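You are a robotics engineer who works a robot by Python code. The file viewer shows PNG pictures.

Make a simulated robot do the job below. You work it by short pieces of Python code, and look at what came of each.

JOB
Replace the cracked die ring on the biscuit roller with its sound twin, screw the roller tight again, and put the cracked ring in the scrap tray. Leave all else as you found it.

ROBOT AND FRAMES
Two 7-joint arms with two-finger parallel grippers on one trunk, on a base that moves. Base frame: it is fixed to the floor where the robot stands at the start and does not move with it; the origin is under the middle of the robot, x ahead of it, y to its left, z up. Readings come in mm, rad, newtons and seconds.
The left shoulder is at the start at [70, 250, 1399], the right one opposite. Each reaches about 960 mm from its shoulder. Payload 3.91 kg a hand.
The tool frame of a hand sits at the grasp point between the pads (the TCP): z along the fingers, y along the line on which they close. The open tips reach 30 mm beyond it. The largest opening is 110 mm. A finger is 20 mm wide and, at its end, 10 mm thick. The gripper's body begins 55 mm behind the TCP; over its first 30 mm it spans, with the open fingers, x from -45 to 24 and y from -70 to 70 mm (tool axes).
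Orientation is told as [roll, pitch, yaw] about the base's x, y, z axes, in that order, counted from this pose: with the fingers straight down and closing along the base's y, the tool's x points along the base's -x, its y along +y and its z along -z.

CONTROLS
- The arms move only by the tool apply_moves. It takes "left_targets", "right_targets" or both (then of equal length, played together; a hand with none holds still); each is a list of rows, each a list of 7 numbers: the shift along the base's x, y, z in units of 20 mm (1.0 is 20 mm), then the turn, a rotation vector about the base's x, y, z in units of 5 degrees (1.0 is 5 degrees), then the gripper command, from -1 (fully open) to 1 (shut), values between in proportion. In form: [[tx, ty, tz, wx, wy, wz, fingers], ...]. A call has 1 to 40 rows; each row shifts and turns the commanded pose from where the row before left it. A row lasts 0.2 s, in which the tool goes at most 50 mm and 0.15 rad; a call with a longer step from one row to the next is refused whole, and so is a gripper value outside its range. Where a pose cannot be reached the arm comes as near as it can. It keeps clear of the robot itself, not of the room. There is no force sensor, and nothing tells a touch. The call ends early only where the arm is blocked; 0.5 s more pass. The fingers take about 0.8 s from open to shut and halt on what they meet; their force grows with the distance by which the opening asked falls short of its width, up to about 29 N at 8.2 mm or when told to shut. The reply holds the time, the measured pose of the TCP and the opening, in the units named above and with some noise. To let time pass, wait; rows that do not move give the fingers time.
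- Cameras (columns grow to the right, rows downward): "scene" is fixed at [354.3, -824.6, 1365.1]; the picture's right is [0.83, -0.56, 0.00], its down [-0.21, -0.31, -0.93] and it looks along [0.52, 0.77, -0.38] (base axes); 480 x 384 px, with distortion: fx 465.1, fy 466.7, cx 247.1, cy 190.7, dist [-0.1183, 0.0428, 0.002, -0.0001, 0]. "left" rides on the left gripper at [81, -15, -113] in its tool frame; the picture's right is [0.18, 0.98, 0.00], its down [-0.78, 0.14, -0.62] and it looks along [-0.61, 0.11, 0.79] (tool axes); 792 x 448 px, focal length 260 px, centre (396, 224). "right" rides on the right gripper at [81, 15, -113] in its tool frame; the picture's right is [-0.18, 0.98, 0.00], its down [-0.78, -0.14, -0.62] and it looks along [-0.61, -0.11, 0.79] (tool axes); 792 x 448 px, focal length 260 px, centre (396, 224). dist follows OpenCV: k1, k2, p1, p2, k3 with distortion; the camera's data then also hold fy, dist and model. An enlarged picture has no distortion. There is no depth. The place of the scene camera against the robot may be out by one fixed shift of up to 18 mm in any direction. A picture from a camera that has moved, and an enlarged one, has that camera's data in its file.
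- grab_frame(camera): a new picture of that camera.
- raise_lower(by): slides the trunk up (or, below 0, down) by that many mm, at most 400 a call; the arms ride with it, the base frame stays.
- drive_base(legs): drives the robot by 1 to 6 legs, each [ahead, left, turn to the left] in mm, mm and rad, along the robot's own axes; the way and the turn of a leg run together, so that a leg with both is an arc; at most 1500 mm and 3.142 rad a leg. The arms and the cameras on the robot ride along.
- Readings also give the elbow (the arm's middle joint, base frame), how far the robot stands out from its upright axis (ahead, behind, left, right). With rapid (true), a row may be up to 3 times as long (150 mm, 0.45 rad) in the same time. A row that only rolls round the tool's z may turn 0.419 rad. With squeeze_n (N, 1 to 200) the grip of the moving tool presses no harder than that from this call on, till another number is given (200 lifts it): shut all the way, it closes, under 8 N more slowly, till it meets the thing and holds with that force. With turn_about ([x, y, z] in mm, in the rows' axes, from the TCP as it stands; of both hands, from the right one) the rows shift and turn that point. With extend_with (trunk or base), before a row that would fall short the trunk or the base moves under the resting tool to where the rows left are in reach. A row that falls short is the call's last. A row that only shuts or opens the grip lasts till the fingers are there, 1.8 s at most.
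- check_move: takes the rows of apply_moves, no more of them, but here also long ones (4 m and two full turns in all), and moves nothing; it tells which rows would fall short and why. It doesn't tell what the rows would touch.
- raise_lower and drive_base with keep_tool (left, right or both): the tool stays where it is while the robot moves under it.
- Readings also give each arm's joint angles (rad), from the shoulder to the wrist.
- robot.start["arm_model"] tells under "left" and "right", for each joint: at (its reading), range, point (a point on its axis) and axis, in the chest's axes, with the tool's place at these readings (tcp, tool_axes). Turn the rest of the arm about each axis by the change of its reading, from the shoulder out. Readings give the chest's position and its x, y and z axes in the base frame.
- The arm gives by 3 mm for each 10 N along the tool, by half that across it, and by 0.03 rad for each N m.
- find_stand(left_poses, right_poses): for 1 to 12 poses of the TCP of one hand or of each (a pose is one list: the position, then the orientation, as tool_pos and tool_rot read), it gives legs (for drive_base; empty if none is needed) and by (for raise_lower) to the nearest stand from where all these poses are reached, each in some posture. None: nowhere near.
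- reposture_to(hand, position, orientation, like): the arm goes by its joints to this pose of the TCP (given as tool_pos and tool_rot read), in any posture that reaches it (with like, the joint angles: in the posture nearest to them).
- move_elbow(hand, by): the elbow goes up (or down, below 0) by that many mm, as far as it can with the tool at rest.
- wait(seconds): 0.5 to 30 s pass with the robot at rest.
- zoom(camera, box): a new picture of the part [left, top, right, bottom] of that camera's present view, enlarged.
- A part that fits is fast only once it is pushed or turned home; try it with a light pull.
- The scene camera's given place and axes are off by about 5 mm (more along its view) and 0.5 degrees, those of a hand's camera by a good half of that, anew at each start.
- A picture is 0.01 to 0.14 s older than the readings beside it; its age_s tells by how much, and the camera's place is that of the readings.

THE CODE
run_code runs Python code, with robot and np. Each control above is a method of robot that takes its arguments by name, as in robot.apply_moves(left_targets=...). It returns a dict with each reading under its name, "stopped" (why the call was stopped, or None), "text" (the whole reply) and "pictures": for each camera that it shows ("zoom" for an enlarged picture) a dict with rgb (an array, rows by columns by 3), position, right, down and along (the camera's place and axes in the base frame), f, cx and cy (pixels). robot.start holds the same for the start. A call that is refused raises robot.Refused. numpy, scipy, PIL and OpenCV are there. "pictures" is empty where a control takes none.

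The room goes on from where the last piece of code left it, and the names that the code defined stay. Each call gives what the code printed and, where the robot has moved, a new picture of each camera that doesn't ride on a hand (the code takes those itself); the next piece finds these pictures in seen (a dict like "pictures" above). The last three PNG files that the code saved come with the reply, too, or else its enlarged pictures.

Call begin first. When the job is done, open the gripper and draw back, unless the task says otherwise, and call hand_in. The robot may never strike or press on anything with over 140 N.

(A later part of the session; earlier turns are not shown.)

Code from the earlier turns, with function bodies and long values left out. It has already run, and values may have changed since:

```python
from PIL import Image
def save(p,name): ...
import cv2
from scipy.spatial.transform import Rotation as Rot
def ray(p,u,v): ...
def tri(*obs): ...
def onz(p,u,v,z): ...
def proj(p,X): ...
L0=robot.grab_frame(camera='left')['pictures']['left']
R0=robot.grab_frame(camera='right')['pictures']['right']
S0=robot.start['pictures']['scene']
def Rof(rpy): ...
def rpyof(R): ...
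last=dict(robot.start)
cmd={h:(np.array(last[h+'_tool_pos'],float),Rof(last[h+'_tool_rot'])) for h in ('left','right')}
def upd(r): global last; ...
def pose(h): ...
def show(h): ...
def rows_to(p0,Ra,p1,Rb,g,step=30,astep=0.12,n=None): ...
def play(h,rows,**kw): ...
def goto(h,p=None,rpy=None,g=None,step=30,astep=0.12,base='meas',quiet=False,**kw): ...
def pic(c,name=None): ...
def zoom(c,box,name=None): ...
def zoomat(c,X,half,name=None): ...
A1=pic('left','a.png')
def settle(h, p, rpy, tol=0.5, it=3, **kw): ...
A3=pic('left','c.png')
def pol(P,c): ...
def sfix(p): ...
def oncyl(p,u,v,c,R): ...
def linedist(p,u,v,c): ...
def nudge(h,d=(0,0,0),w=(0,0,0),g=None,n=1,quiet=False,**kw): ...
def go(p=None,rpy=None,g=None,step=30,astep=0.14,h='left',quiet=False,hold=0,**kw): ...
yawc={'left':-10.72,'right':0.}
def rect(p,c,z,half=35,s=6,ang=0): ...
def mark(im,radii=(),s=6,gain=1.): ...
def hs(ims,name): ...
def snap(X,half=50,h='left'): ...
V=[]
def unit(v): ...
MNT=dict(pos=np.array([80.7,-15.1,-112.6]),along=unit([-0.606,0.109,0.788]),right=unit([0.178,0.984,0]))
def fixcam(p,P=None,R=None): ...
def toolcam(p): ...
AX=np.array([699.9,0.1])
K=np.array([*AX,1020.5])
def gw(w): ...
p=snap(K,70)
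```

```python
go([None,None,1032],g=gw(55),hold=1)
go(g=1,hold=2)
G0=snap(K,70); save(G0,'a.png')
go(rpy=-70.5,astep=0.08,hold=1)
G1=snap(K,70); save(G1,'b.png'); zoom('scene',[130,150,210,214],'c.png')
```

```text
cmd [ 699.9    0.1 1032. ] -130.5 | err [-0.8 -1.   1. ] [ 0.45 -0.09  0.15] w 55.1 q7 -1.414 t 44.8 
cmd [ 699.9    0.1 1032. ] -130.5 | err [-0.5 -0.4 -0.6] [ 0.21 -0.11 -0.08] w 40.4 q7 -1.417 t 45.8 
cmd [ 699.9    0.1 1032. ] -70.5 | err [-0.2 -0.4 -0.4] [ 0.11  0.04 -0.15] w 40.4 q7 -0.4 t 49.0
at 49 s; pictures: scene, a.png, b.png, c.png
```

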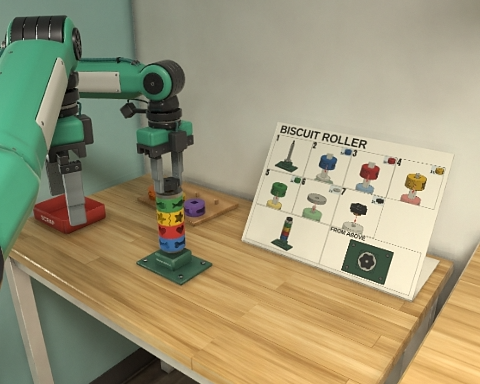

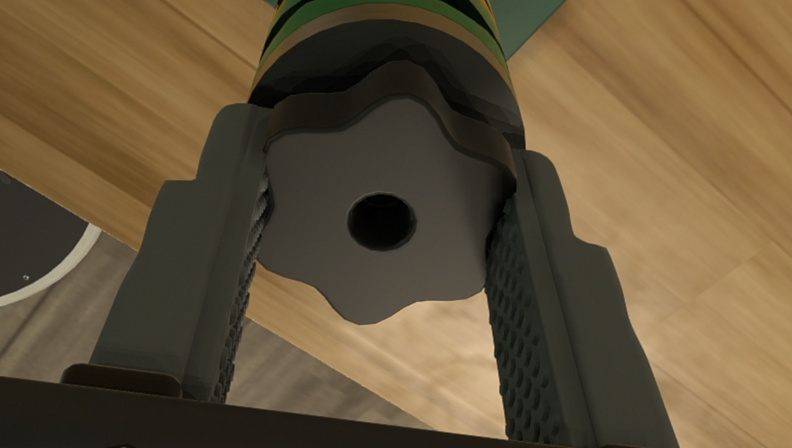

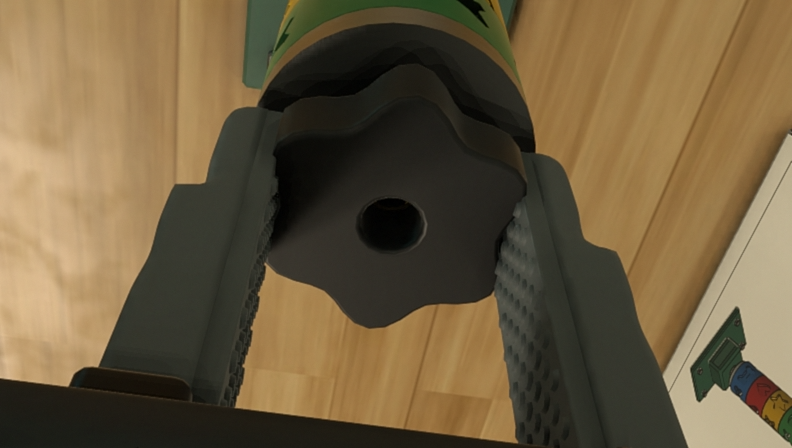

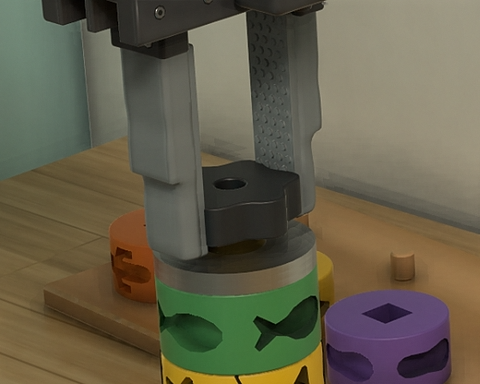

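```python
HB=[290,140,502,260]
def hsnap(name=None,box=HB):
    p=zoom('left',box,name); p['cmd']=(cmd['left'][0].copy(),cmd['left'][1].copy()); p['meas']=pose('left'); return p
SB=[140,165,200,213]
go([None,None,1032.5],rpy=19.5,astep=0.12,hold=1)
G2=hsnap('a.png'); s_a=zoom('scene',SB)
go([None,None,1033],rpy=109.5,astep=0.12,hold=1)
G3=hsnap('b.png'); s_b=zoom('scene',SB); hs([s_a['rgb'],s_b['rgb']],'c.png')
```

```text
cmd [ 699.9    0.1 1032.5] 19.5 | err [ 0.2 -1.1  0.8] [-0.08  0.22  0.1 ] w 40.4 q7 1.1 t 52.1 
cmd [ 699.9    0.1 1033. ] 109.5 | err [-0.1 -1.   0.6] [-0.16 -0.06  0.05] w 40.4 q7 2.56 t 55.2
at 55 s; pictures: scene, a.png, b.png, c.png
```

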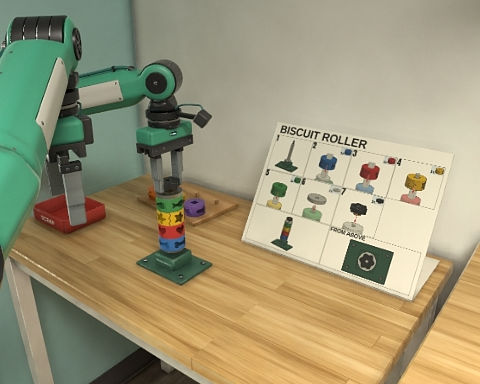

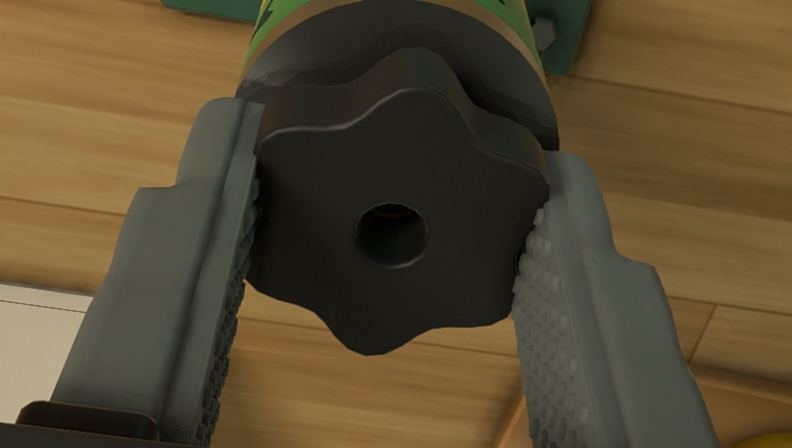

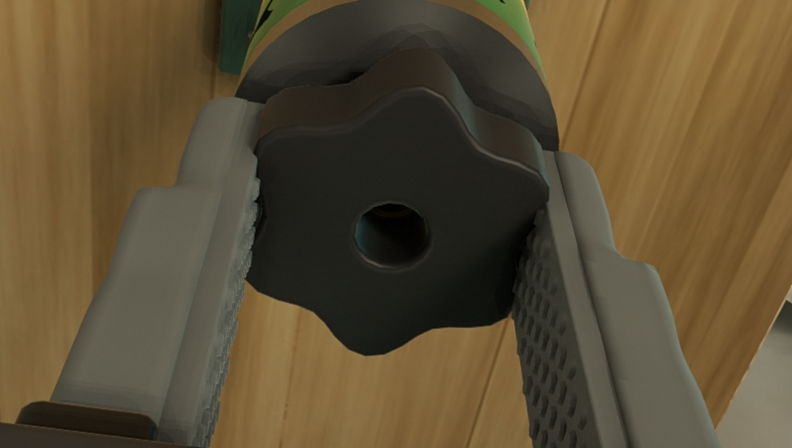

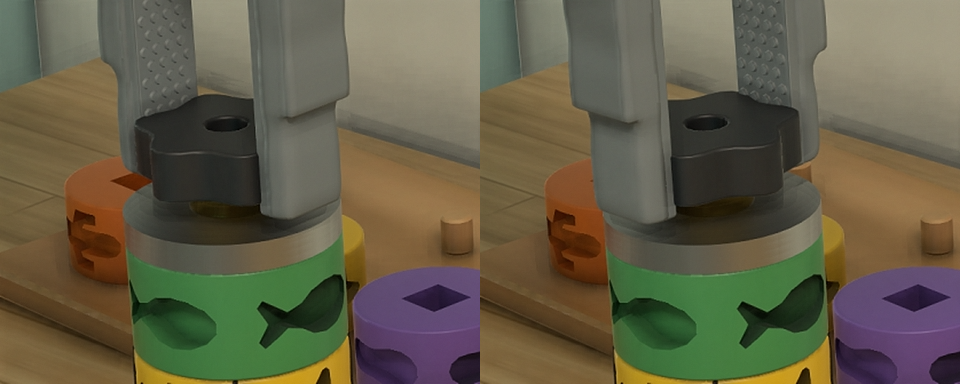

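```python
turned=240
go([None,None,1036],hold=1); s_a=zoom('scene',SB)
go([None,None,1033.3]); 
go(g=gw(64),hold=1); s_b=zoom('scene',SB)
go(rpy=-190.5,astep=0.3,hold=1); s_c=zoom('scene',SB)
hs([s_a['rgb'],s_b['rgb'],s_c['rgb']],'c.png'); hsnap('a.png'); print(last['text'])
```

```text
cmd [ 699.9    0.1 1036. ] 109.5 | err [-0.1 -1.  -2.4] [-0.16 -0.06  0.16] w 40.4 q7 2.562 t 55.7 
cmd [ 699.9    0.1 1033.3] 109.5 | err [-0.1 -1.   0.3] [-0.16 -0.06  0.16] w 40.4 q7 2.56 t 56.2 
cmd [ 699.9    0.1 1033.3] 109.5 | err [-0.7 -0.3 -1.1] [-0.11 -0.04  0.16] w 63.8 q7 2.56 t 56.9 
cmd [ 699.9    0.1 1033.3] -190.5 | err [-0.5 -0.1 -1.4] [ 0.08 -0.19 -0.08] w 63.8 q7 -2.445 t 61.2 
time_s: 61.2
left_tool_pos: [699.4, -0.0, 1031.9]
left_tool_rot: [-0.002, 0.003, 2.957]
left_width: 63.8
left_joint angles: [1.213, 0.108, -1.396, 1.005, 1.194, -1.487, -2.445]
left_elbow: [447.5, 270.7, 1261.0]
right_tool_pos: [459.5, -200.5, 1124.0]
right_tool_rot: [0.002, 0.002, 0.001]
right_width: 110.1
right_joint angles: [0.777, 0.74, -0.873, 2.169, -2.004, 1.943, -1.998]
right_elbow: [295.5, -506.5, 1187.4]
left joints allow a turn about the tool's z of: [0.524, -5.934]
trunk travel left (down, up): [-834.0, 106.0]
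robot x, y, heading: [0.8, -0.3, -0.001]
stands out: [807.0, 290.0, 352.0, 593.0]
chest position: [5.7, -1.9, 1397.2]
chest axes: [[1.0, 0.0, -0.0041], [0.0, 1.0, 0.0008], [0.0041, -0.0008, 1.0]]
at 61 s; pictures: scene, c.png, a.png
```

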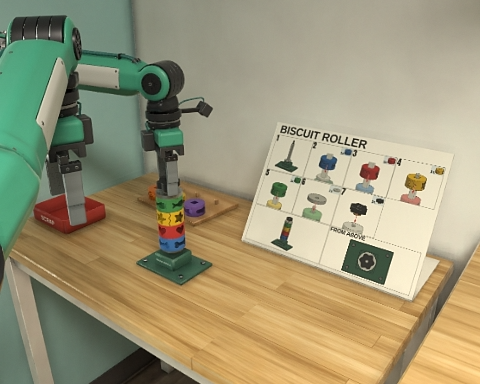

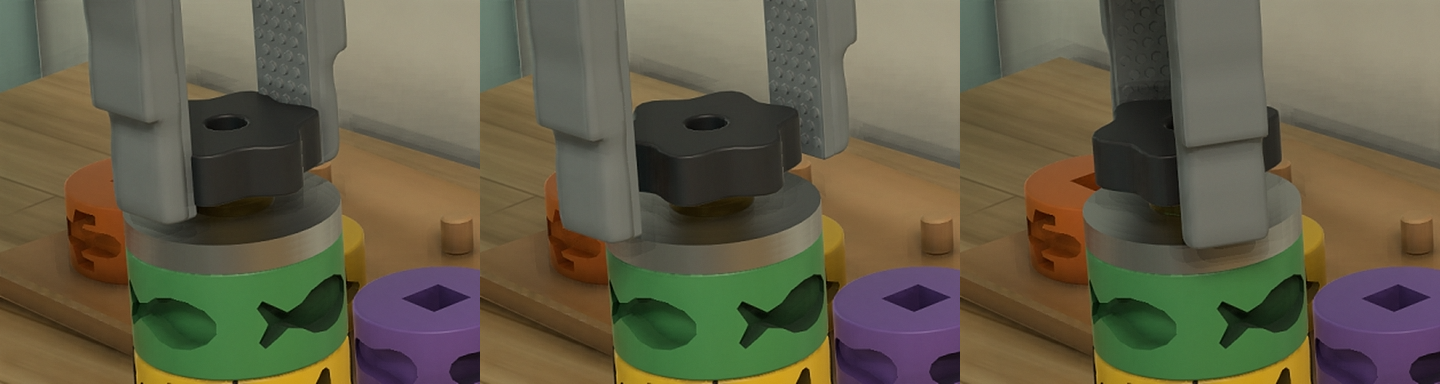

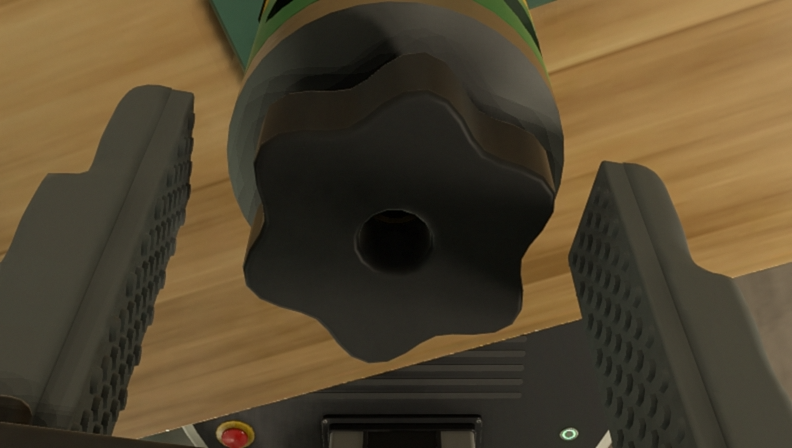

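```python
def unscrew_stroke():
    global turned
    z0=1032+turned/180
    go([None,None,z0],g=gw(52),quiet=True); go(g=1,hold=1)
    ims=[]
    for y in (-70.5,49.5,109.5):
        turned+=y-yawc['left']; z=1032+turned/180
        go([None,None,z],rpy=y,astep=0.14,quiet=True)
        go([None,None,z+3.5],hold=1); ims.append(zoom('scene',SB)['rgb'])
        free=pose('left')[0][2]>z+2.3
        print('turned',turned,'free?',free)
        if free: break
        go([None,None,z],quiet=True)
    hs(ims,'c.png'); hsnap('a.png')
    return free
free=unscrew_stroke()
```

```text
cmd [ 699.9      0.1   1033.333] -190.5 | err [ 0.9    0.3   -2.433] [ 0.08 -0.19 -0.08] w 40.3 q7 -2.445 t 62.7 
cmd [ 699.9    0.1 1037.5] -70.5 | err [ 1.1  0.3 -6.1] [0.05 0.2  0.14] w 40.3 q7 -0.4 t 66.7 
turned 360.0 free? False
cmd [ 699.9      0.1   1038.167] 49.5 | err [-0.3   -0.4   -6.267] [-0.16 -0.09  0.23] w 40.3 q7 1.607 t 71.0 
turned 480.0 free? False
cmd [ 699.9    0.1 1038.5] 109.5 | err [-0.3 -0.5 -6.3] [ 0.07 -0.03 -0.01] w 40.3 q7 2.569 t 73.9 
turned 540.0 free? False
at 74 s; pictures: scene, c.png, a.png
```

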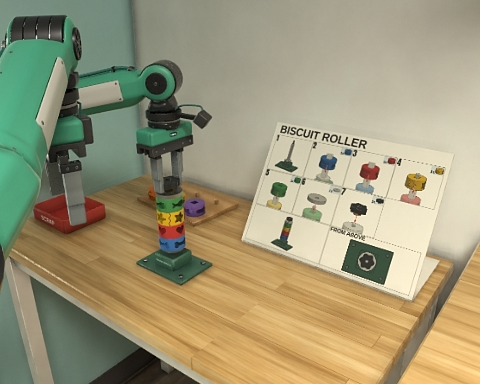

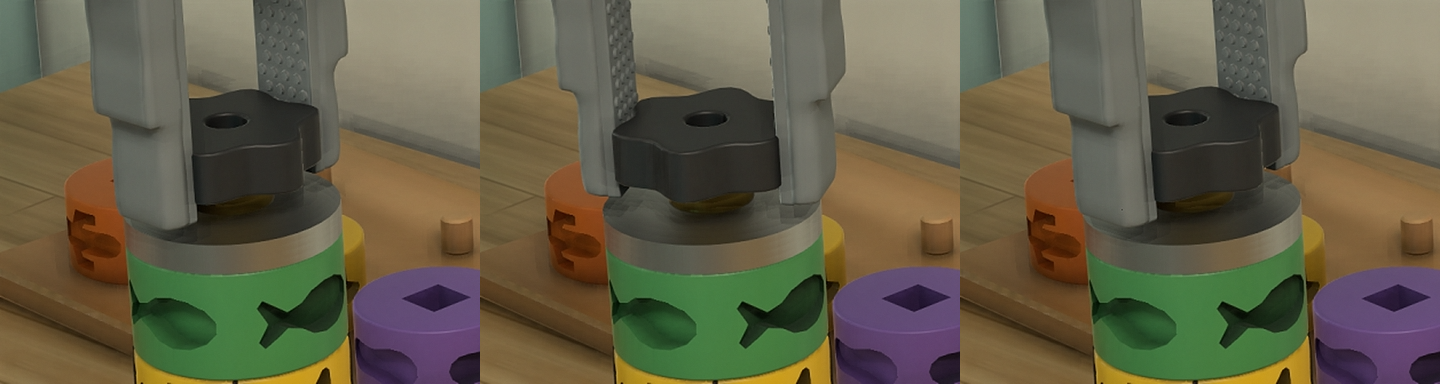

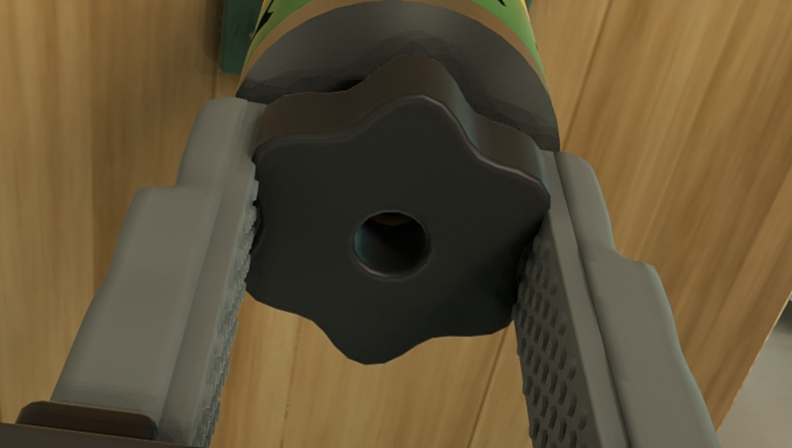

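```python
def sync(h='left',n=6,d=(0,0,1.),verbose=True):
    es=[];ws=[]
    for i in range(n):
        go(cmd[h][0]+np.array(d)*(1 if i%2==0 else -1),quiet=True,hold=1,h=h)
        pm,Rm=pose(h); es.append(pm-cmd[h][0]); ws.append(Rot.from_matrix(Rm@cmd[h][1].T).as_rotvec())
    es=np.array(es); e=es.mean(0)
    if verbose: print('sync',e,'sd',es.std(0),'rot',np.degrees(np.mean(ws,0)))
    cmd[h]=(cmd[h][0]+e,cmd[h][1]); return e
go(cmd['left'][0]+[0,0,2.5])
go(g=gw(64),hold=1)
sync()
go([*AX,1035],rpy=-190.5,astep=0.3,hold=1); hsnap('a.png')
```

```text
cmd [ 699.9    0.1 1037.5] 109.5 | err [-0.4 -0.5 -5.3] [ 0.07 -0.03 -0.07] w 40.3 q7 2.567 t 74.9 
cmd [ 699.9    0.1 1037.5] 109.5 | err [ 1.3  0.1 -3. ] [ 0.07 -0.03 -0.07] w 64.5 q7 2.567 t 75.7 
sync [-0.1    0.517 -2.95 ] sd [0.766 0.521 0.746] rot [ 0.073 -0.035 -0.065]
cmd [ 699.9    0.1 1035. ] -190.5 | err [-0.3 -0.2 -0.2] [ 0.29  0.   -0.08] w 64.5 q7 -2.442 t 83.5
at 84 s; pictures: scene, a.png
```

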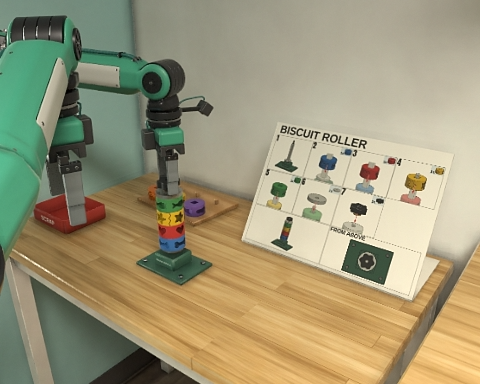

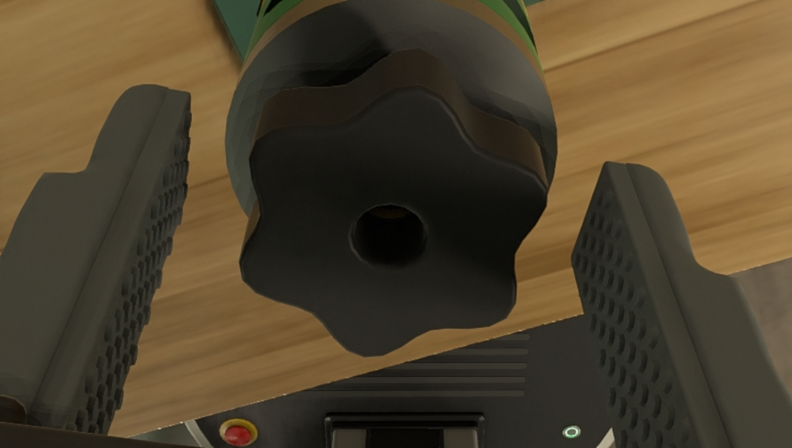

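```python
def unscrew_stroke():
    global turned
    go(g=gw(52),quiet=True); go(g=1,hold=1)
    ims=[]
    for y in (-70.5,49.5,109.5):
        dy=y-yawc['left']; turned+=dy; z=cmd['left'][0][2]+dy/200
        go([None,None,z],rpy=y,astep=0.14,quiet=True); z1=pose('left')[0][2]
        go([None,None,z+4],hold=1); ims.append(zoom('scene',SB)['rgb'])
        free=pose('left')[0][2]>z1+2.3
        print('turned',turned,'free?',free,z1,pose('left')[0][2])
        if free: break
        go([None,None,z],quiet=True)
    hs(ims,'c.png'); hsnap('a.png')
    return free
free=unscrew_stroke()
```

```text
cmd [ 699.9    0.1 1035. ] -190.5 | err [-0.5 -0.7 -0.6] [ 0.18 -0.27 -0.19] w 40.7 q7 -2.438 t 85.1 
cmd [ 699.9    0.1 1039.6] -70.5 | err [-0.6 -0.5 -4.7] [ 0.12  0.17 -0.09] w 40.7 q7 -0.391 t 89.0 
turned 660.0 free? False 1034.9 1034.9
cmd [ 699.9    0.1 1040.2] 49.5 | err [-0.2  0.1 -5.6] [-0.33  0.05  0.29] w 40.7 q7 1.606 t 93.3 
turned 780.0 free? False 1034.6 1034.6
cmd [ 699.9    0.1 1040.5] 109.5 | err [-0.1  0.  -5.7] [-0.25 -0.33 -0.06] w 40.7 q7 2.578 t 96.2 
turned 840.0 free? False 1034.8 1034.8
at 97 s; pictures: scene, c.png, a.png
```

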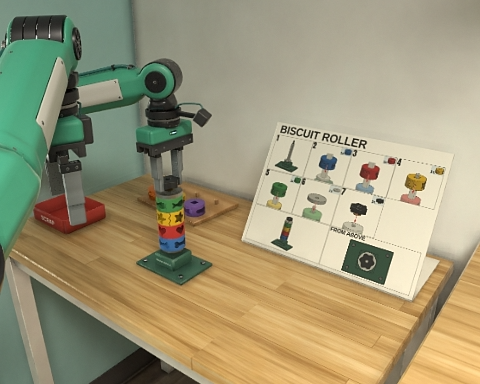

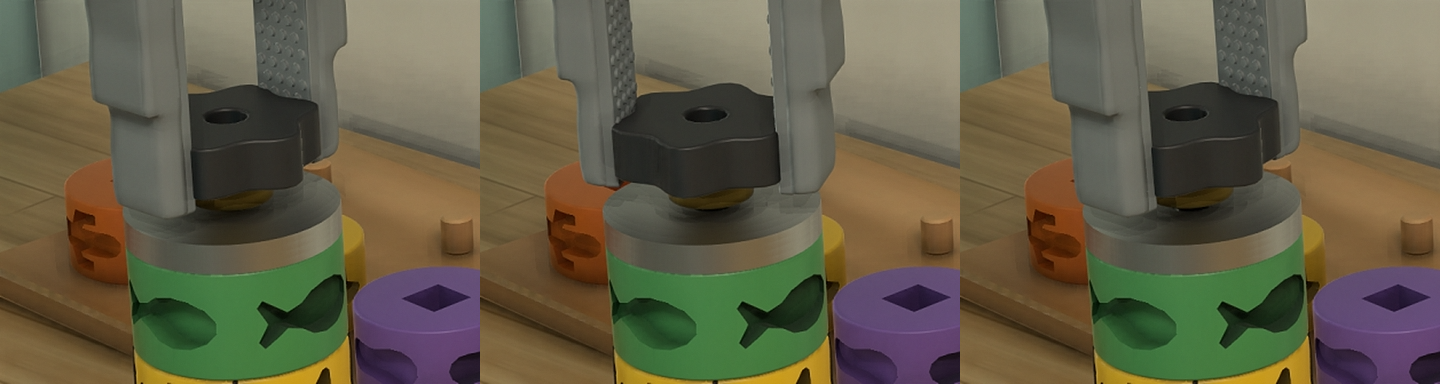

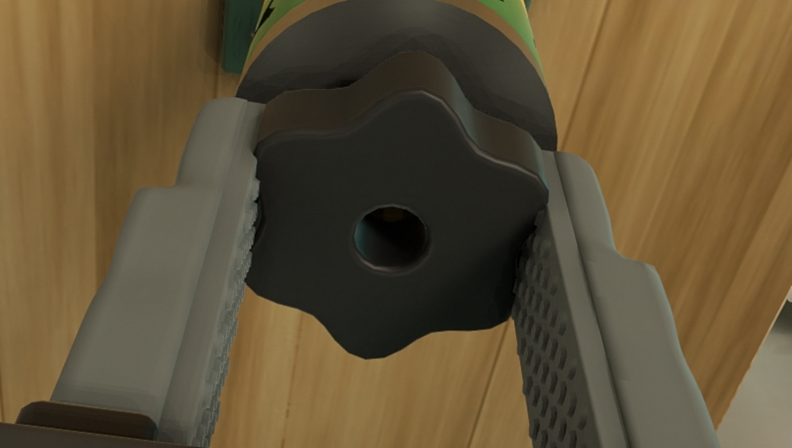

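```python
def regrip_back():
    go(cmd['left'][0]+[0,0,1],quiet=True)
    go(g=gw(64),hold=1,quiet=True)
    sync()
    go([*AX,1032+turned/225],rpy=-190.5,astep=0.3,hold=1)
regrip_back(); free=unscrew_stroke()
```

```text
sync [-0.383  0.033 -1.733] sd [0.584 0.599 0.697] rot [-0.194 -0.312 -0.064]
cmd [ 699.9      0.1   1035.733] -190.5 | err [ 1.    -0.8    0.167] [ 0.06 -0.01 -0.08] w 63.6 q7 -2.443 t 105.1 
cmd [ 699.9      0.1   1035.733] -190.5 | err [ 0.6   -0.5    0.067] [-0.1  -0.21 -0.02] w 40.3 q7 -2.438 t 106.8 
cmd [ 699.9      0.1   1040.333] -70.5 | err [ 1.1   -0.8   -3.933] [0.2  0.13 0.03] w 40.3 q7 -0.389 t 110.6 
turned 960.0 free? False 1036.3 1036.4
cmd [ 699.9      0.1   1040.933] 49.5 | err [ 0.1   -1.    -5.033] [-0.09  0.16 -0.11] w 40.3 q7 1.604 t 115.0 
turned 1080.0 free? False 1035.8 1035.9
cmd [ 699.9      0.1   1041.233] 109.5 | err [-0.2   -0.9   -5.133] [-0.09 -0.09 -0.18] w 40.3 q7 2.581 t 117.9 
turned 1140.0 free? False 1036.1 1036.1
at 118 s; pictures: scene, c.png, a.png
```

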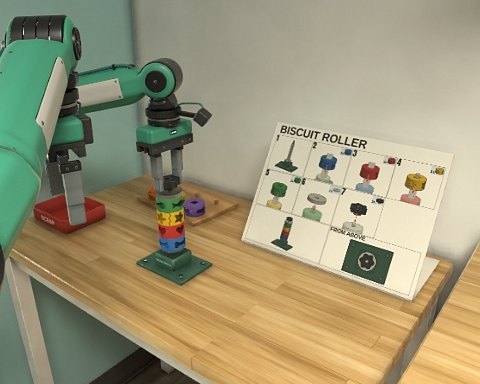

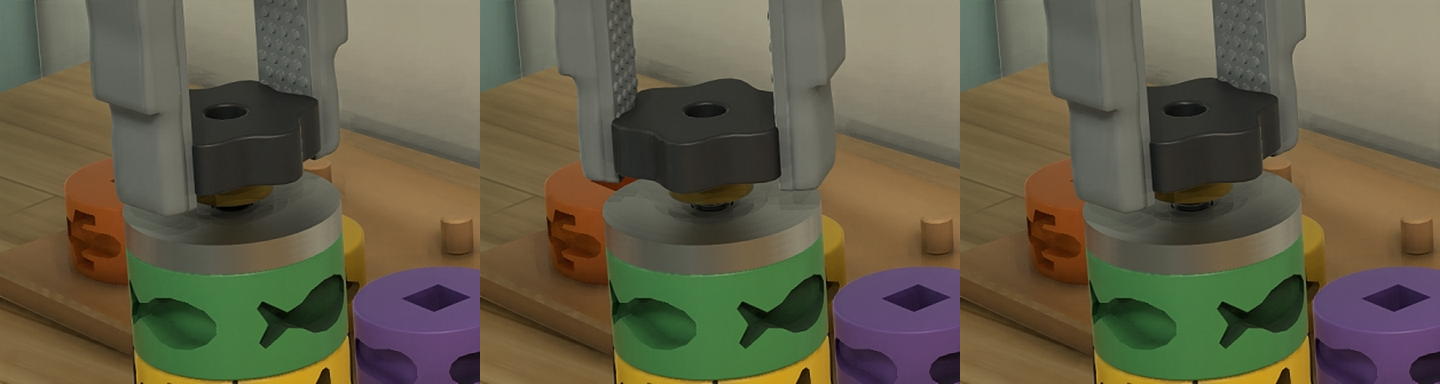

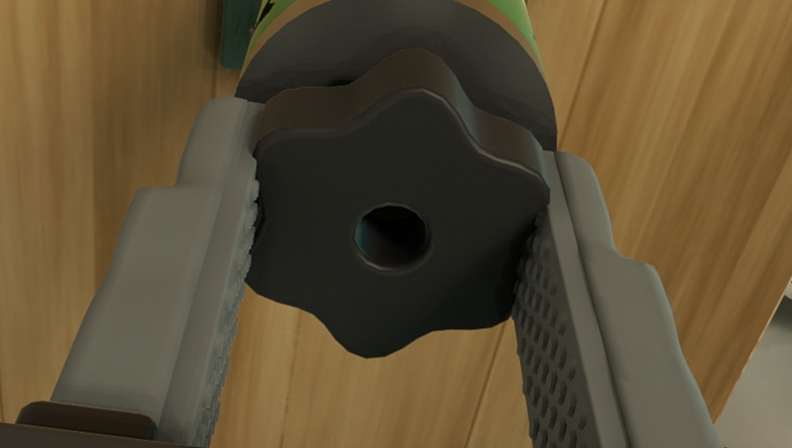

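```python
regrip_back(); free=unscrew_stroke()
```

```text
sync [ 0.433 -0.7   -0.95 ] sd [0.18  0.619 0.348] rot [-0.064  0.008 -0.122]
cmd [ 699.9      0.1   1037.067] -190.5 | err [ 0.3   -0.3   -0.067] [ 0.06 -0.01 -0.36] w 63.6 q7 -2.447 t 126.7 
cmd [ 699.9      0.1   1037.067] -190.5 | err [-0.6    0.4   -0.667] [ 0.1  -0.08 -0.31] w 40.5 q7 -2.445 t 128.7 
cmd [ 699.9      0.1   1041.667] -70.5 | err [-0.8    0.7   -4.767] [-0.1   0.27 -0.03] w 40.5 q7 -0.389 t 132.5 
turned 1260.0 free? False 1036.9 1036.9
cmd [ 699.9      0.1   1042.267] 49.5 | err [ 0.3    0.3   -5.267] [-0.2  -0.06 -0.28] w 40.5 q7 1.611 t 137.3 
turned 1380.0 free? False 1037.0 1037.0
cmd [ 699.9      0.1   1042.567] 109.5 | err [ 0.4    0.2   -5.367] [ 0.07 -0.03 -0.18] w 40.5 q7 2.583 t 140.4 
turned 1440.0 free? False 1037.2 1037.2
at 141 s; pictures: scene, c.png, a.png
```

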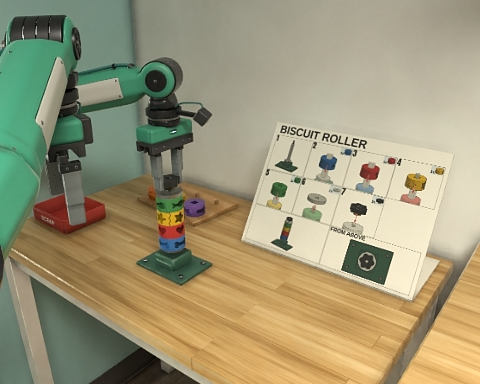

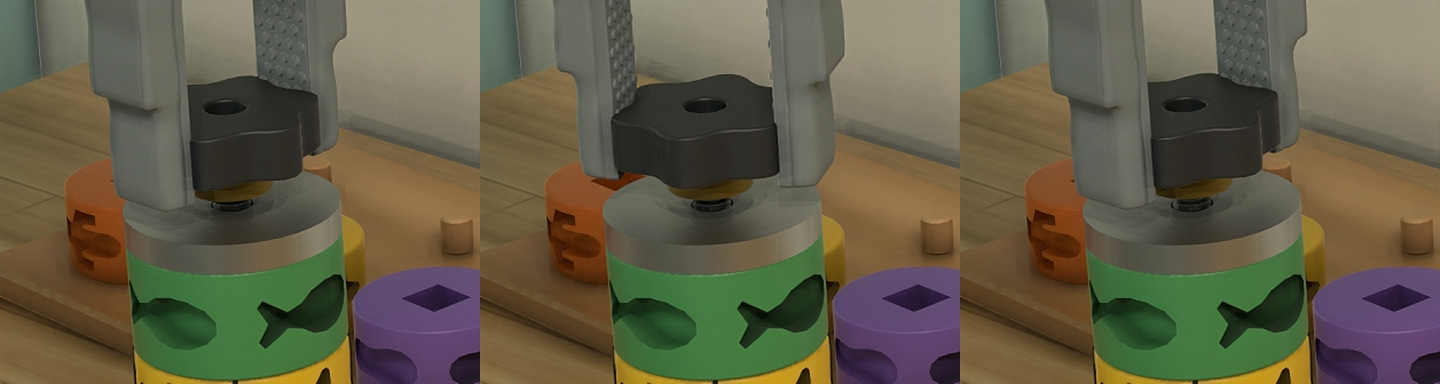

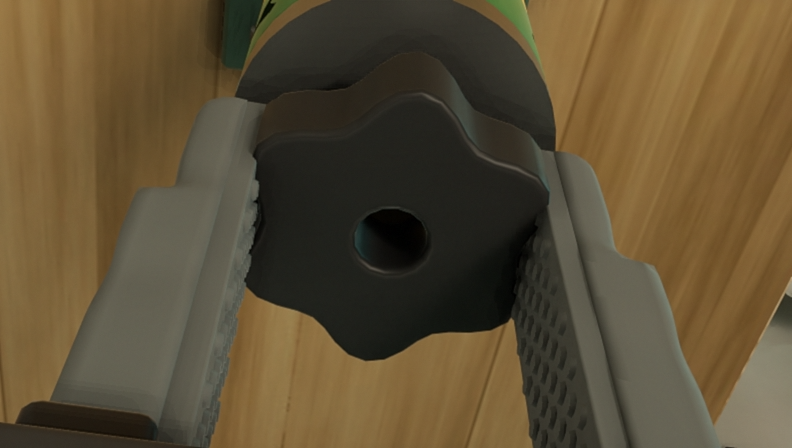

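```python
regrip_back(); free=unscrew_stroke()
```

```text
sync [ 0.033 -0.633 -2.067] sd [0.711 0.814 0.837] rot [ 0.163 -0.003 -0.237]
cmd [ 699.9    0.1 1038.4] -190.5 | err [ 0.  -1.5 -0.6] [ 0.05  0.28 -0.25] w 64.6 q7 -2.442 t 149.7 
cmd [ 699.9    0.1 1038.4] -190.5 | err [-0.4  0.3 -0.9] [-0.08 -0.1  -0.13] w 40.7 q7 -2.438 t 151.3 
cmd [ 699.9    0.1 1043. ] -70.5 | err [-0.9 -1.9 -3. ] [ 0.31  0.17 -0.49] w 40.7 q7 -0.394 t 155.1 
turned 1560.0 free? True 1037.5 1040.0
at 155 s; pictures: scene, c.png, a.png
```

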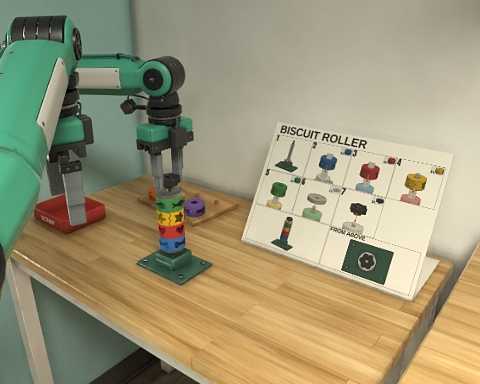

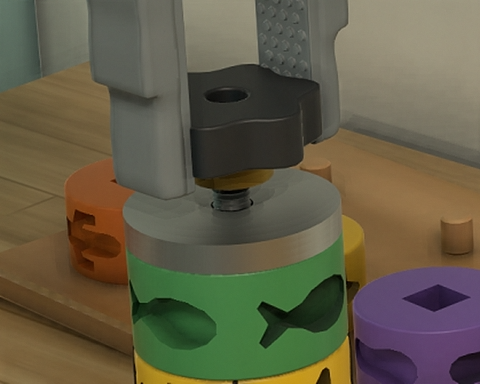

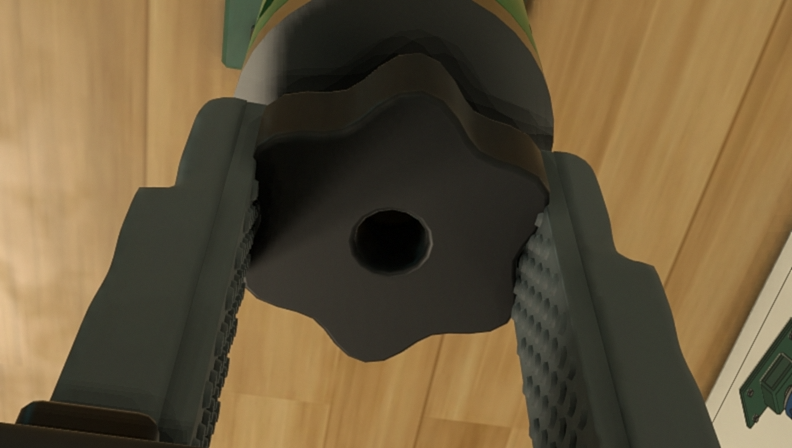

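```python
go(cmd['left'][0]+[0,0,6],step=3,hold=1); a=zoom('scene',SB)
go(cmd['left'][0]+[0,0,20],step=5,hold=1); sync(); b=zoom('scene',[140,155,200,203])
hs([a['rgb'],b['rgb']],'c.png'); KN0=hsnap('a.png',[290,100,502,220]); KN1=hsnap(); pic('left','b.png')
```

```text
cmd [ 699.9    0.1 1049. ] -70.5 | err [ 0.4 -2.  -3.7] [ 0.38  0.13 -0.15] w 40.7 q7 -0.384 t 155.8 
cmd [ 699.9    0.1 1069. ] -70.5 | err [ 0.3 -1.4 -2.8] [ 0.32  0.11 -0.15] w 40.7 q7 -0.372 t 157.0 
sync [-0.15  -0.8   -2.217] sd [0.734 0.486 0.657] rot [ 0.324  0.114 -0.146]
at 160 s; pictures: scene, c.png, a.png, b.png
```

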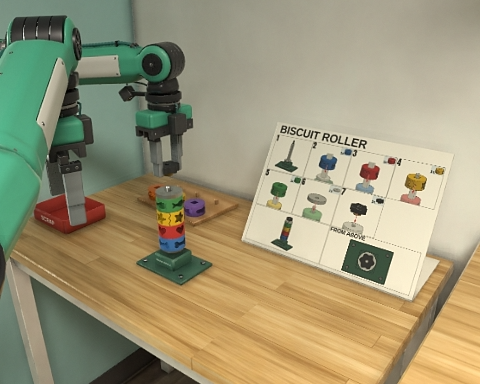

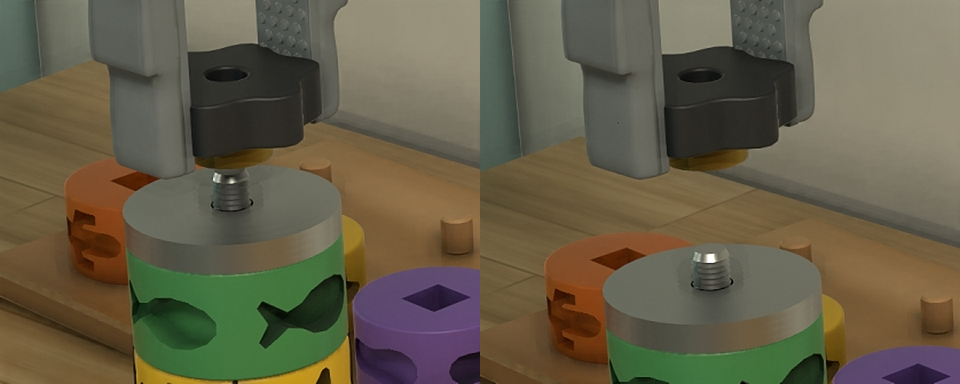

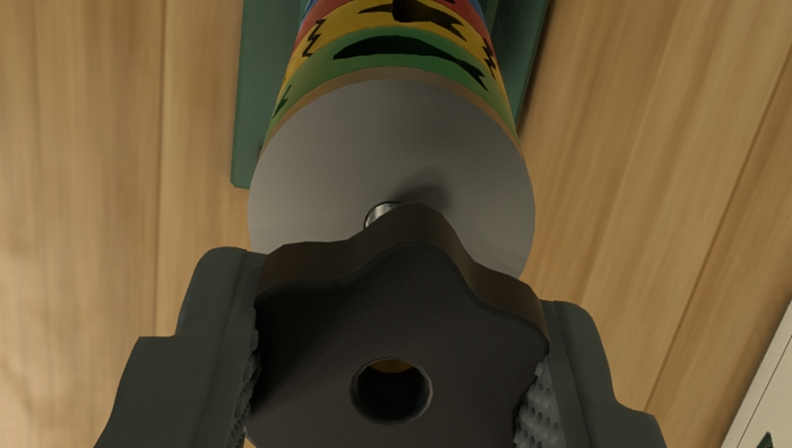

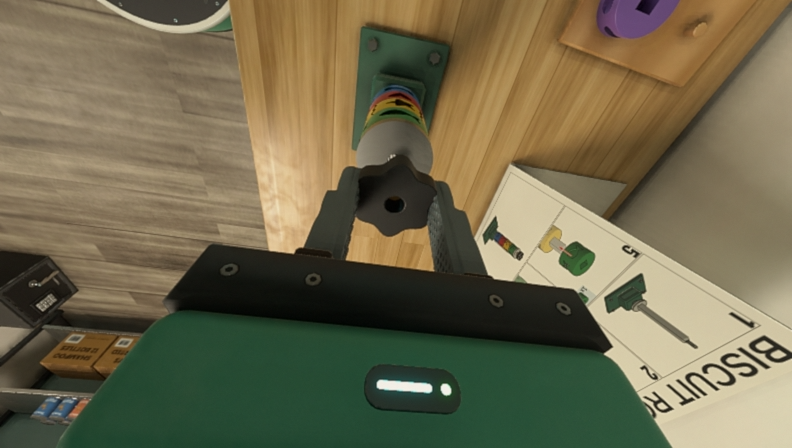

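```python
go([None,None,1100],hold=1)
go([700,120,1100],-10.5,hold=1); B1=pic('left')
def ncc(a,b):
    a=cv2.cvtColor(a,cv2.COLOR_RGB2GRAY).astype(np.float32);b=cv2.cvtColor(b,cv2.COLOR_RGB2GRAY).astype(np.float32)
    a-=cv2.GaussianBlur(a,(0,0),6);b-=cv2.GaussianBlur(b,(0,0),6)
    return float((a*b).sum()/np.sqrt((a*a).sum()*(b*b).sum()))
for c in ((700,190),(740,170)):
    sc=[(z,round(ncc(rect(L0,c,z,60,1.5),rect(A1,c,z,60,1.5)),2)) for z in range(808,840,2)]
    print(sc)
m=rect(L0,(760,160),824,half=330,s=1.4)
for x in range(500,1100,100):
    v=int((760+330-x)*1.4); cv2.line(m,(0,v),(m.shape[1],v),(0,255,255),1); cv2.putText(m,str(x),(2,v-3),0,0.5,(0,255,255))
for y in range(-100,500,100):
    u=int((160+330-y)*1.4); cv2.line(m,(u,0),(u,m.shape[0]),(0,255,255),1); cv2.putText(m,str(y),(u+2,14),0,0.5,(0,255,255))
Image.fromarray(m).save('a.png'); save(B1,'b.png')
```

```text
cmd [ 699.75   -0.7  1100.  ] -70.5 | err [-0.15 -0.3   1.6 ] [ 0.32  0.11 -0.15] w 40.7 q7 -0.354 t 161.2 
cmd [ 700.  120. 1100.] -10.5 | err [ 0.5 -0.5  1.6] [0.05 0.28 0.01] w 40.7 q7 0.569 t 163.5 
[(808, 0.76), (810, 0.79), (812, 0.82), (814, 0.83), (816, 0.85), (818, 0.88), (820, 0.93), (822, 0.94), (824, 0.88), (826, 0.8), (828, 0.74), (830, 0.7), (832, 0.65), (834, 0.6), (836, 0.55), (838, 0.49)]
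[(808, 0.8), (810, 0.82), (812, 0.84), (814, 0.84), (816, 0.85), (818, 0.87), (820, 0.9), (822, 0.92), (824, 0.88), (826, 0.81), (828, 0.76), (830, 0.72), (832, 0.68), (834, 0.64), (836, 0.58), (838, 0.52)]
at 163 s; pictures: scene, a.png, b.png
```

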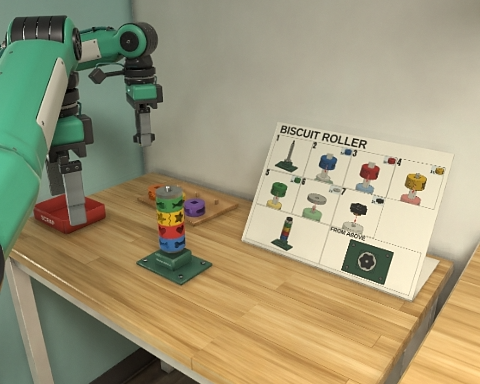

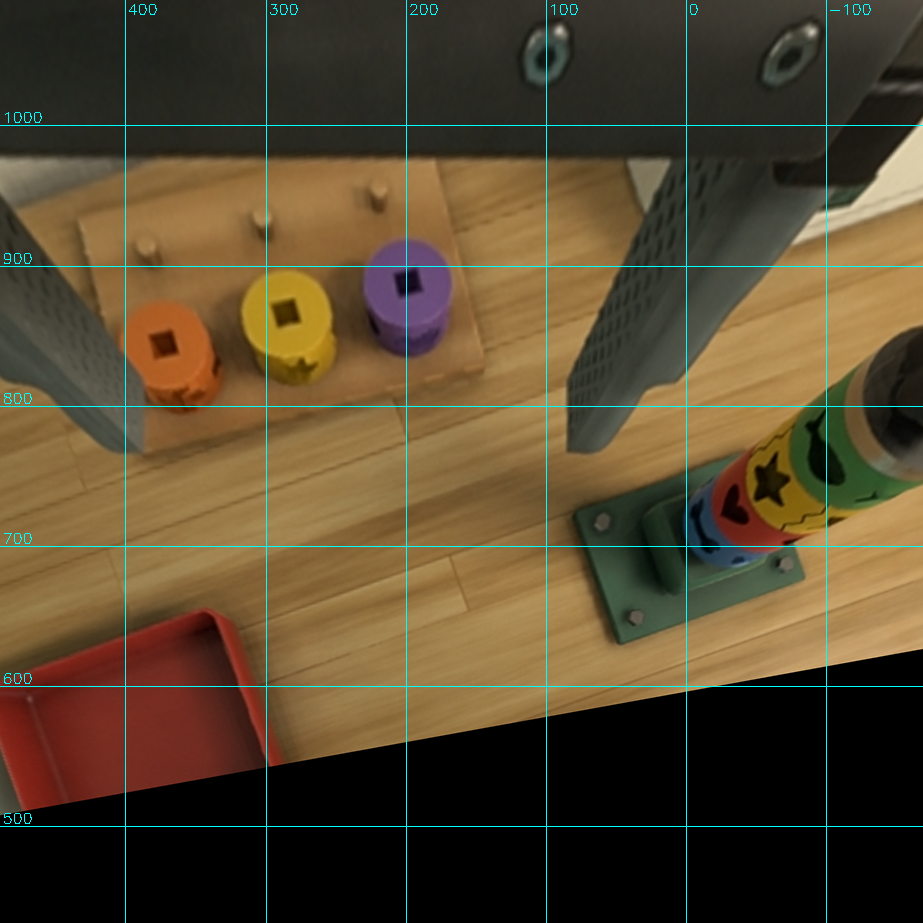

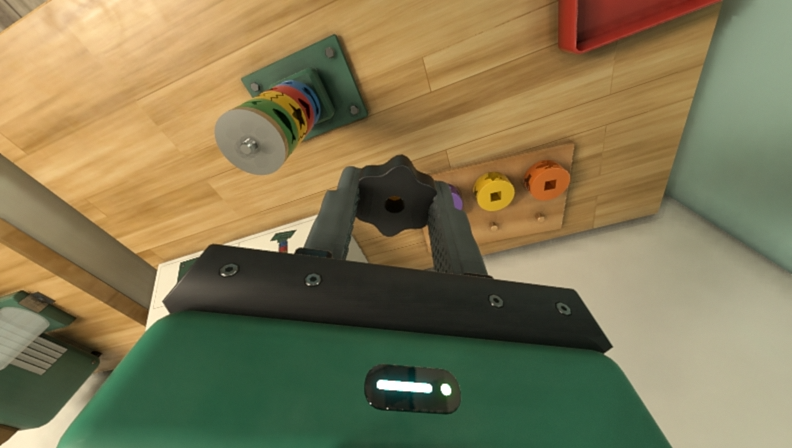

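```python
ZT=821.5
TH=np.radians(19.3); U=np.array([np.cos(TH),np.sin(TH)]); Vv=np.array([-np.sin(TH),np.cos(TH)])
def uv2(u,v): return AX+u*U+v*Vv
def touv(P): d=np.array(P)[:2]-AX; return np.array([d@U,d@Vv])
for n,q in dict(tcorner=(656,214),tedge=(720,2),front=(10,20),front2=(35,0)).items():
    P=onz(B1,*q,ZT); print(n,P,touv(P))
print('wall corner',tri((B1,666,197),(L0,571,240),(A1,666,240)))
print('tray',tri((B1,578,52),(L0,487,113),(A1,641,107)))
PK=uv2(-35,175); PW=uv2(60,175); PG=uv2(60,265); print(PK,PW,PG)
go([*PK,1000],-10.5,hold=1); print(last['left_elbow'],last['stands out'],last['left_joint angles'])
go([*PK,875],hold=1); print(last['left_elbow'],last['stands out'],last['left_joint angles']); sync()
pic('left','a.png'); zoom('scene',[80,190,180,270],'b.png')
```

```text
tcorner [899.546 600.16  821.5  ] [386.755 500.351]
tedge [600.453 493.623 821.5  ] [ 69.259 498.656]
front [ 611.413 -335.817  821.5  ] [-194.539 -287.792]
front2 [ 593.706 -290.871  821.5  ] [-196.396 -239.52 ]
wall corner (array([867.85 , 611.433, 808.128]), array([ 2.984, 10.371,  7.894]))
tray (array([647.176, 329.829, 852.216]), array([3.301, 1.494, 1.866]))
[609.027 153.697] [698.688 185.096] [668.942 270.038]
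STOP stopped in row 5 (left hand): the arm was blocked; the commanded pose is now the measured one time_s: 164.8
left_tool_pos: [641.3, 142.3, 1036.7]
left_tool_rot: [0.0, 0.005, -0.185]
left_width: 40.7
left_joint angles: [0.941, 0.433, -1.033, 1.459, 0.977, -1.712, 0.639]
left_elbow: [374.1, 403.3, 1189.7]
right_tool_pos: [460.3, -201.0, 1123.8]
right_tool_rot: [0.002, 0.002, 0.001]
right_width: 110.1
right_joint angles: [0.778, 0.74, -0.874, 2.168, -2.004, 1.943, -2.0]
right_elbow: [292.6, -505.7, 1187.4]
left joints allow a turn about the tool's z of: [3.665, -2.793]
trunk travel left (down, up): [-833.0, 107.0]
robot x, y, heading: [0.8, -0.3, -0.001]
stands out: [697.0, 290.0, 488.0, 593.0]
chest position: [5.3, -1.8, 1398.7]
chest axes: [[1.0, 0.0002, -0.0039], [-0.0002, 1.0, 0.001], [0.0039, -0.001, 1.0]]
stopped in row 5 (left hand): the arm was blocked; the commanded pose is now the measured one
cmd [ 609.027  153.697 1000.   ] -10.5 | err [ 32.273 -11.397  36.7  ] [ 0.05  0.28 -0.1 ] w 40.7 q7 0.639 t 164.8 stopped in row 5 (left hand): the arm was blocked; the commanded pose is now the measured one
[374.1, 403.3, 1189.7] [697.0, 290.0, 488.0, 593.0] [0.941, 0.433, -1.033, 1.459, 0.977, -1.712, 0.639]
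cmd [609.027 153.697 875.   ] -10.5 | err [ 32.673 -10.397  35.6  ] [-0.06  0.3  -0.1 ] w 40.7 q7 0.546 t 166.7 
[354.2, 380.6, 1146.3] [697.0, 290.0, 465.0, 592.0] [0.822, 0.37, -1.082, 1.248, 0.873, -1.489, 0.546]
sync [ 32.923 -11.547  36.7  ] sd [0.538 0.737 0.569] rot [ 0.034  0.285 -0.1  ]
at 170 s; pictures: scene, a.png, b.png
```

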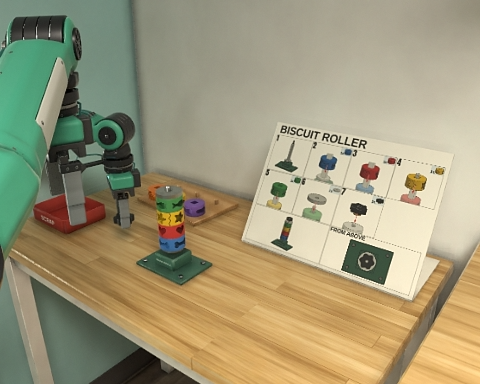

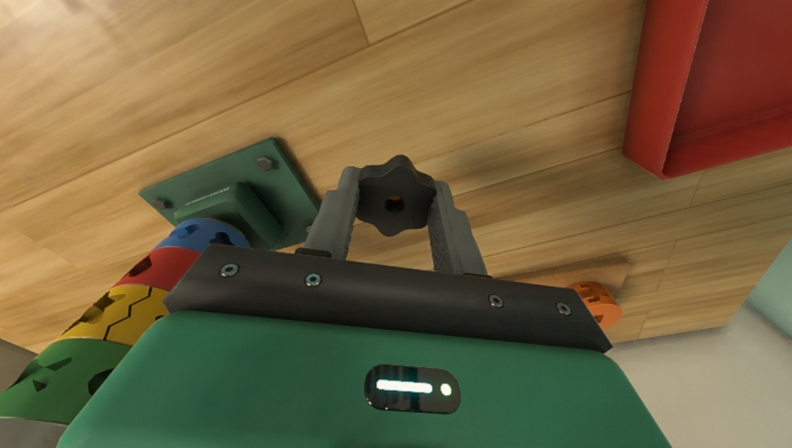

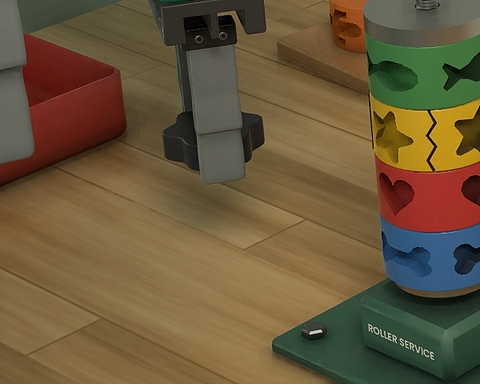

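```python
class Halt(Exception): pass
def play(h,rows,**kw):
    for i in range(0,len(rows),40):
        r=upd(robot.apply_moves(**{h+'_targets':[[float(x) for x in a] for a in rows[i:i+40]]},**kw))
        if r['stopped']:
            cmd[h]=pose(h); e=np.degrees(rpyof(cmd[h][1]))[2]; yawc[h]=e+360*np.round((yawc[h]-e)/360)
            print(r['text']); raise Halt(r['stopped'])
    return r
B2=pic('left')
def vline(*obs):
    A=[];b=[]
    for p,u,v in obs:
        o,d=ray(p,u,v); n=unit([-d[1],d[0]]); A.append(n); b.append(n@o[:2])
    x=np.linalg.lstsq(np.array(A),np.array(b),rcond=None)[0]; return x,np.array(A)@x-b
x,res=vline((B1,666,197),(B1,790,288),(L0,571,240),(L0,730,440),(A1,666,240),(A1,790,335),(B2,745,303),(S0,143,170)); print(x,touv(x),res)
for q in ((590,50),(588,5)):
    P=onz(R0,*q,0); print(P,touv(P))
print('elbow at block',touv([374,403]))
print(robot.find_stand(left_poses=[[843,277,865,0,0,0.34],[700,0,1100,0,0,0.34],[700,0,960,0,0,0.34],[570,380,900,0,0,0.34],[670,270,852,0,0,0.34]]))
Image.fromarray(A3['rgb']).save('a.png'); pic('right','b.png')
```

```text
[900.025 666.631] [409.177 562.929] [ -0.442  10.535  -1.37   -0.567  -4.828 -10.933  -2.613  10.193]
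[605.396 555.301   0.   ] [ 94.309 555.234]
[458.713 510.912   0.   ] [-58.802 561.821]
elbow at block [-174.42   487.972]
{'stopped': None, 'text': 'legs: [[225.0, 0.0, 0.0]]\nby: -100.0', 'legs': [[225.0, 0.0, 0.0]], 'by': -100.0, 'pictures': {}}
at 170 s; pictures: scene, a.png, b.png
```

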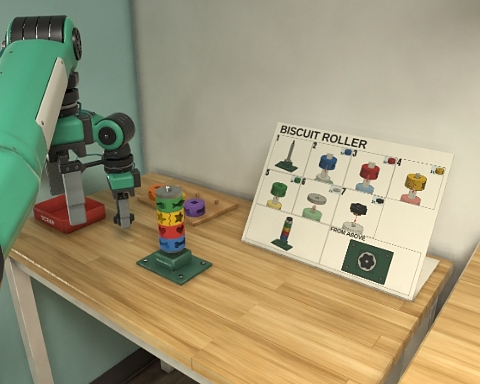

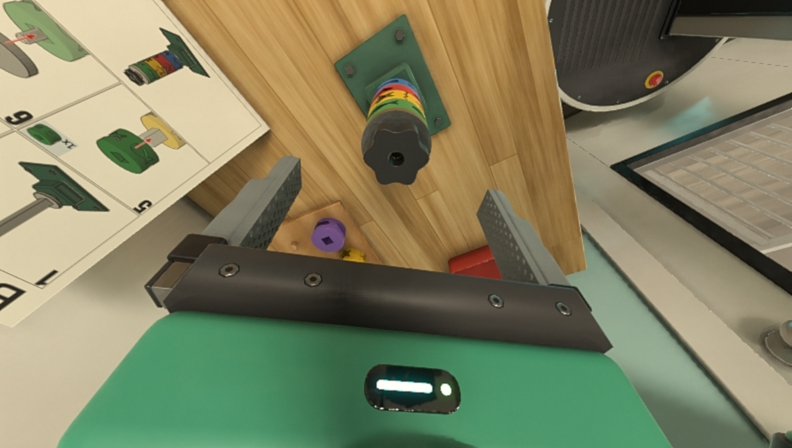

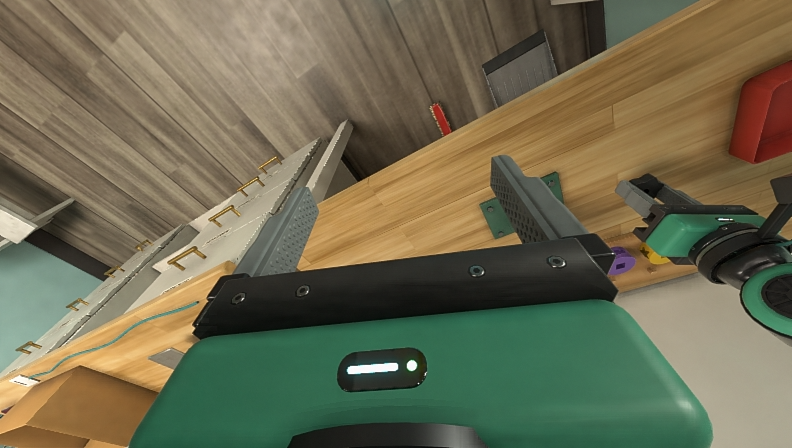

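```python
for n,q in dict(red=(433,103),red2=(447,132),grey=(483,66),grey2=(545,31),cab=(345,121),cab2=(320,138),cab3=(180,222),white=(78,198)).items():
    P=onz(R0,*q,0); print(n,P,touv(P))
for n,q in dict(tablecorner=(232,262),counter=(215,268),counter2=(0,375)).items():
    P=onz(R0,*q,ZT); print(n,P,touv(P))
cmd['right']=pose('right')
tgt=np.array([330,-230,960.])
rows=rows_to(*cmd['right'],tgt,cmd['right'][1],-1)
print(robot.check_move(right_targets=[[float(x) for x in a] for a in rows])['text'])
go(tgt,h='right',hold=1); print(last['text'])
pic('right','a.png')
```

```text
red [690.015 -74.451   0.   ] [-33.97  -67.094]
red2 [829.114 -21.128   0.   ] [114.937 -62.742]
grey [585.683 139.627   0.   ] [-61.683 169.436]
grey2 [510.434 369.741   0.   ] [-56.646 411.489]
cab [ 695.018 -479.969    0.   ] [-163.277 -451.476]
cab2 [ 749.626 -621.073    0.   ] [-158.376 -602.699]
cab3 [ 1082.809 -1624.207     0.   ] [ -175.467 -1659.58 ]
white [  830.711 -2069.401     0.   ] [ -560.541 -1996.432]
tablecorner [ 739.475 -629.705  821.5  ] [-170.809 -607.49 ]
counter [ 750.683 -679.714  821.5  ] [-176.759 -658.394]
counter2 [ 1131.154 -1800.614   821.5  ] [ -188.144 -1842.051]
every row is in reach
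cmd [ 330. -230.  960.] 0.0 | err [-1.2  0.3  2.1] [ 0.11  0.   -0.  ] w 110.1 q7 -1.918 t 172.9 
time_s: 172.9
left_tool_pos: [642.2, 140.9, 912.2]
left_tool_rot: [0.0, 0.005, -0.185]
left_width: 40.7
left_joint angles: [0.824, 0.363, -1.082, 1.237, 0.871, -1.487, 0.543]
left_elbow: [357.7, 372.6, 1149.0]
right_tool_pos: [328.8, -229.7, 962.1]
right_tool_rot: [0.002, 0.002, 0.001]
right_width: 110.1
right_joint angles: [0.478, 0.979, -1.197, 2.293, -2.37, 1.508, -1.918]
right_elbow: [186.2, -571.1, 1189.0]
right joints allow a turn about the tool's z of: [5.585, -1.222]
trunk travel left (down, up): [-833.0, 107.0]
robot x, y, heading: [0.8, -0.3, -0.001]
stands out: [698.0, 290.0, 462.0, 649.0]
chest position: [4.6, -1.5, 1397.9]
chest axes: [[1.0, 0.0, -0.0033], [0.0, 1.0, 0.0007], [0.0033, -0.0007, 1.0]]
at 173 s; pictures: scene, a.png
```

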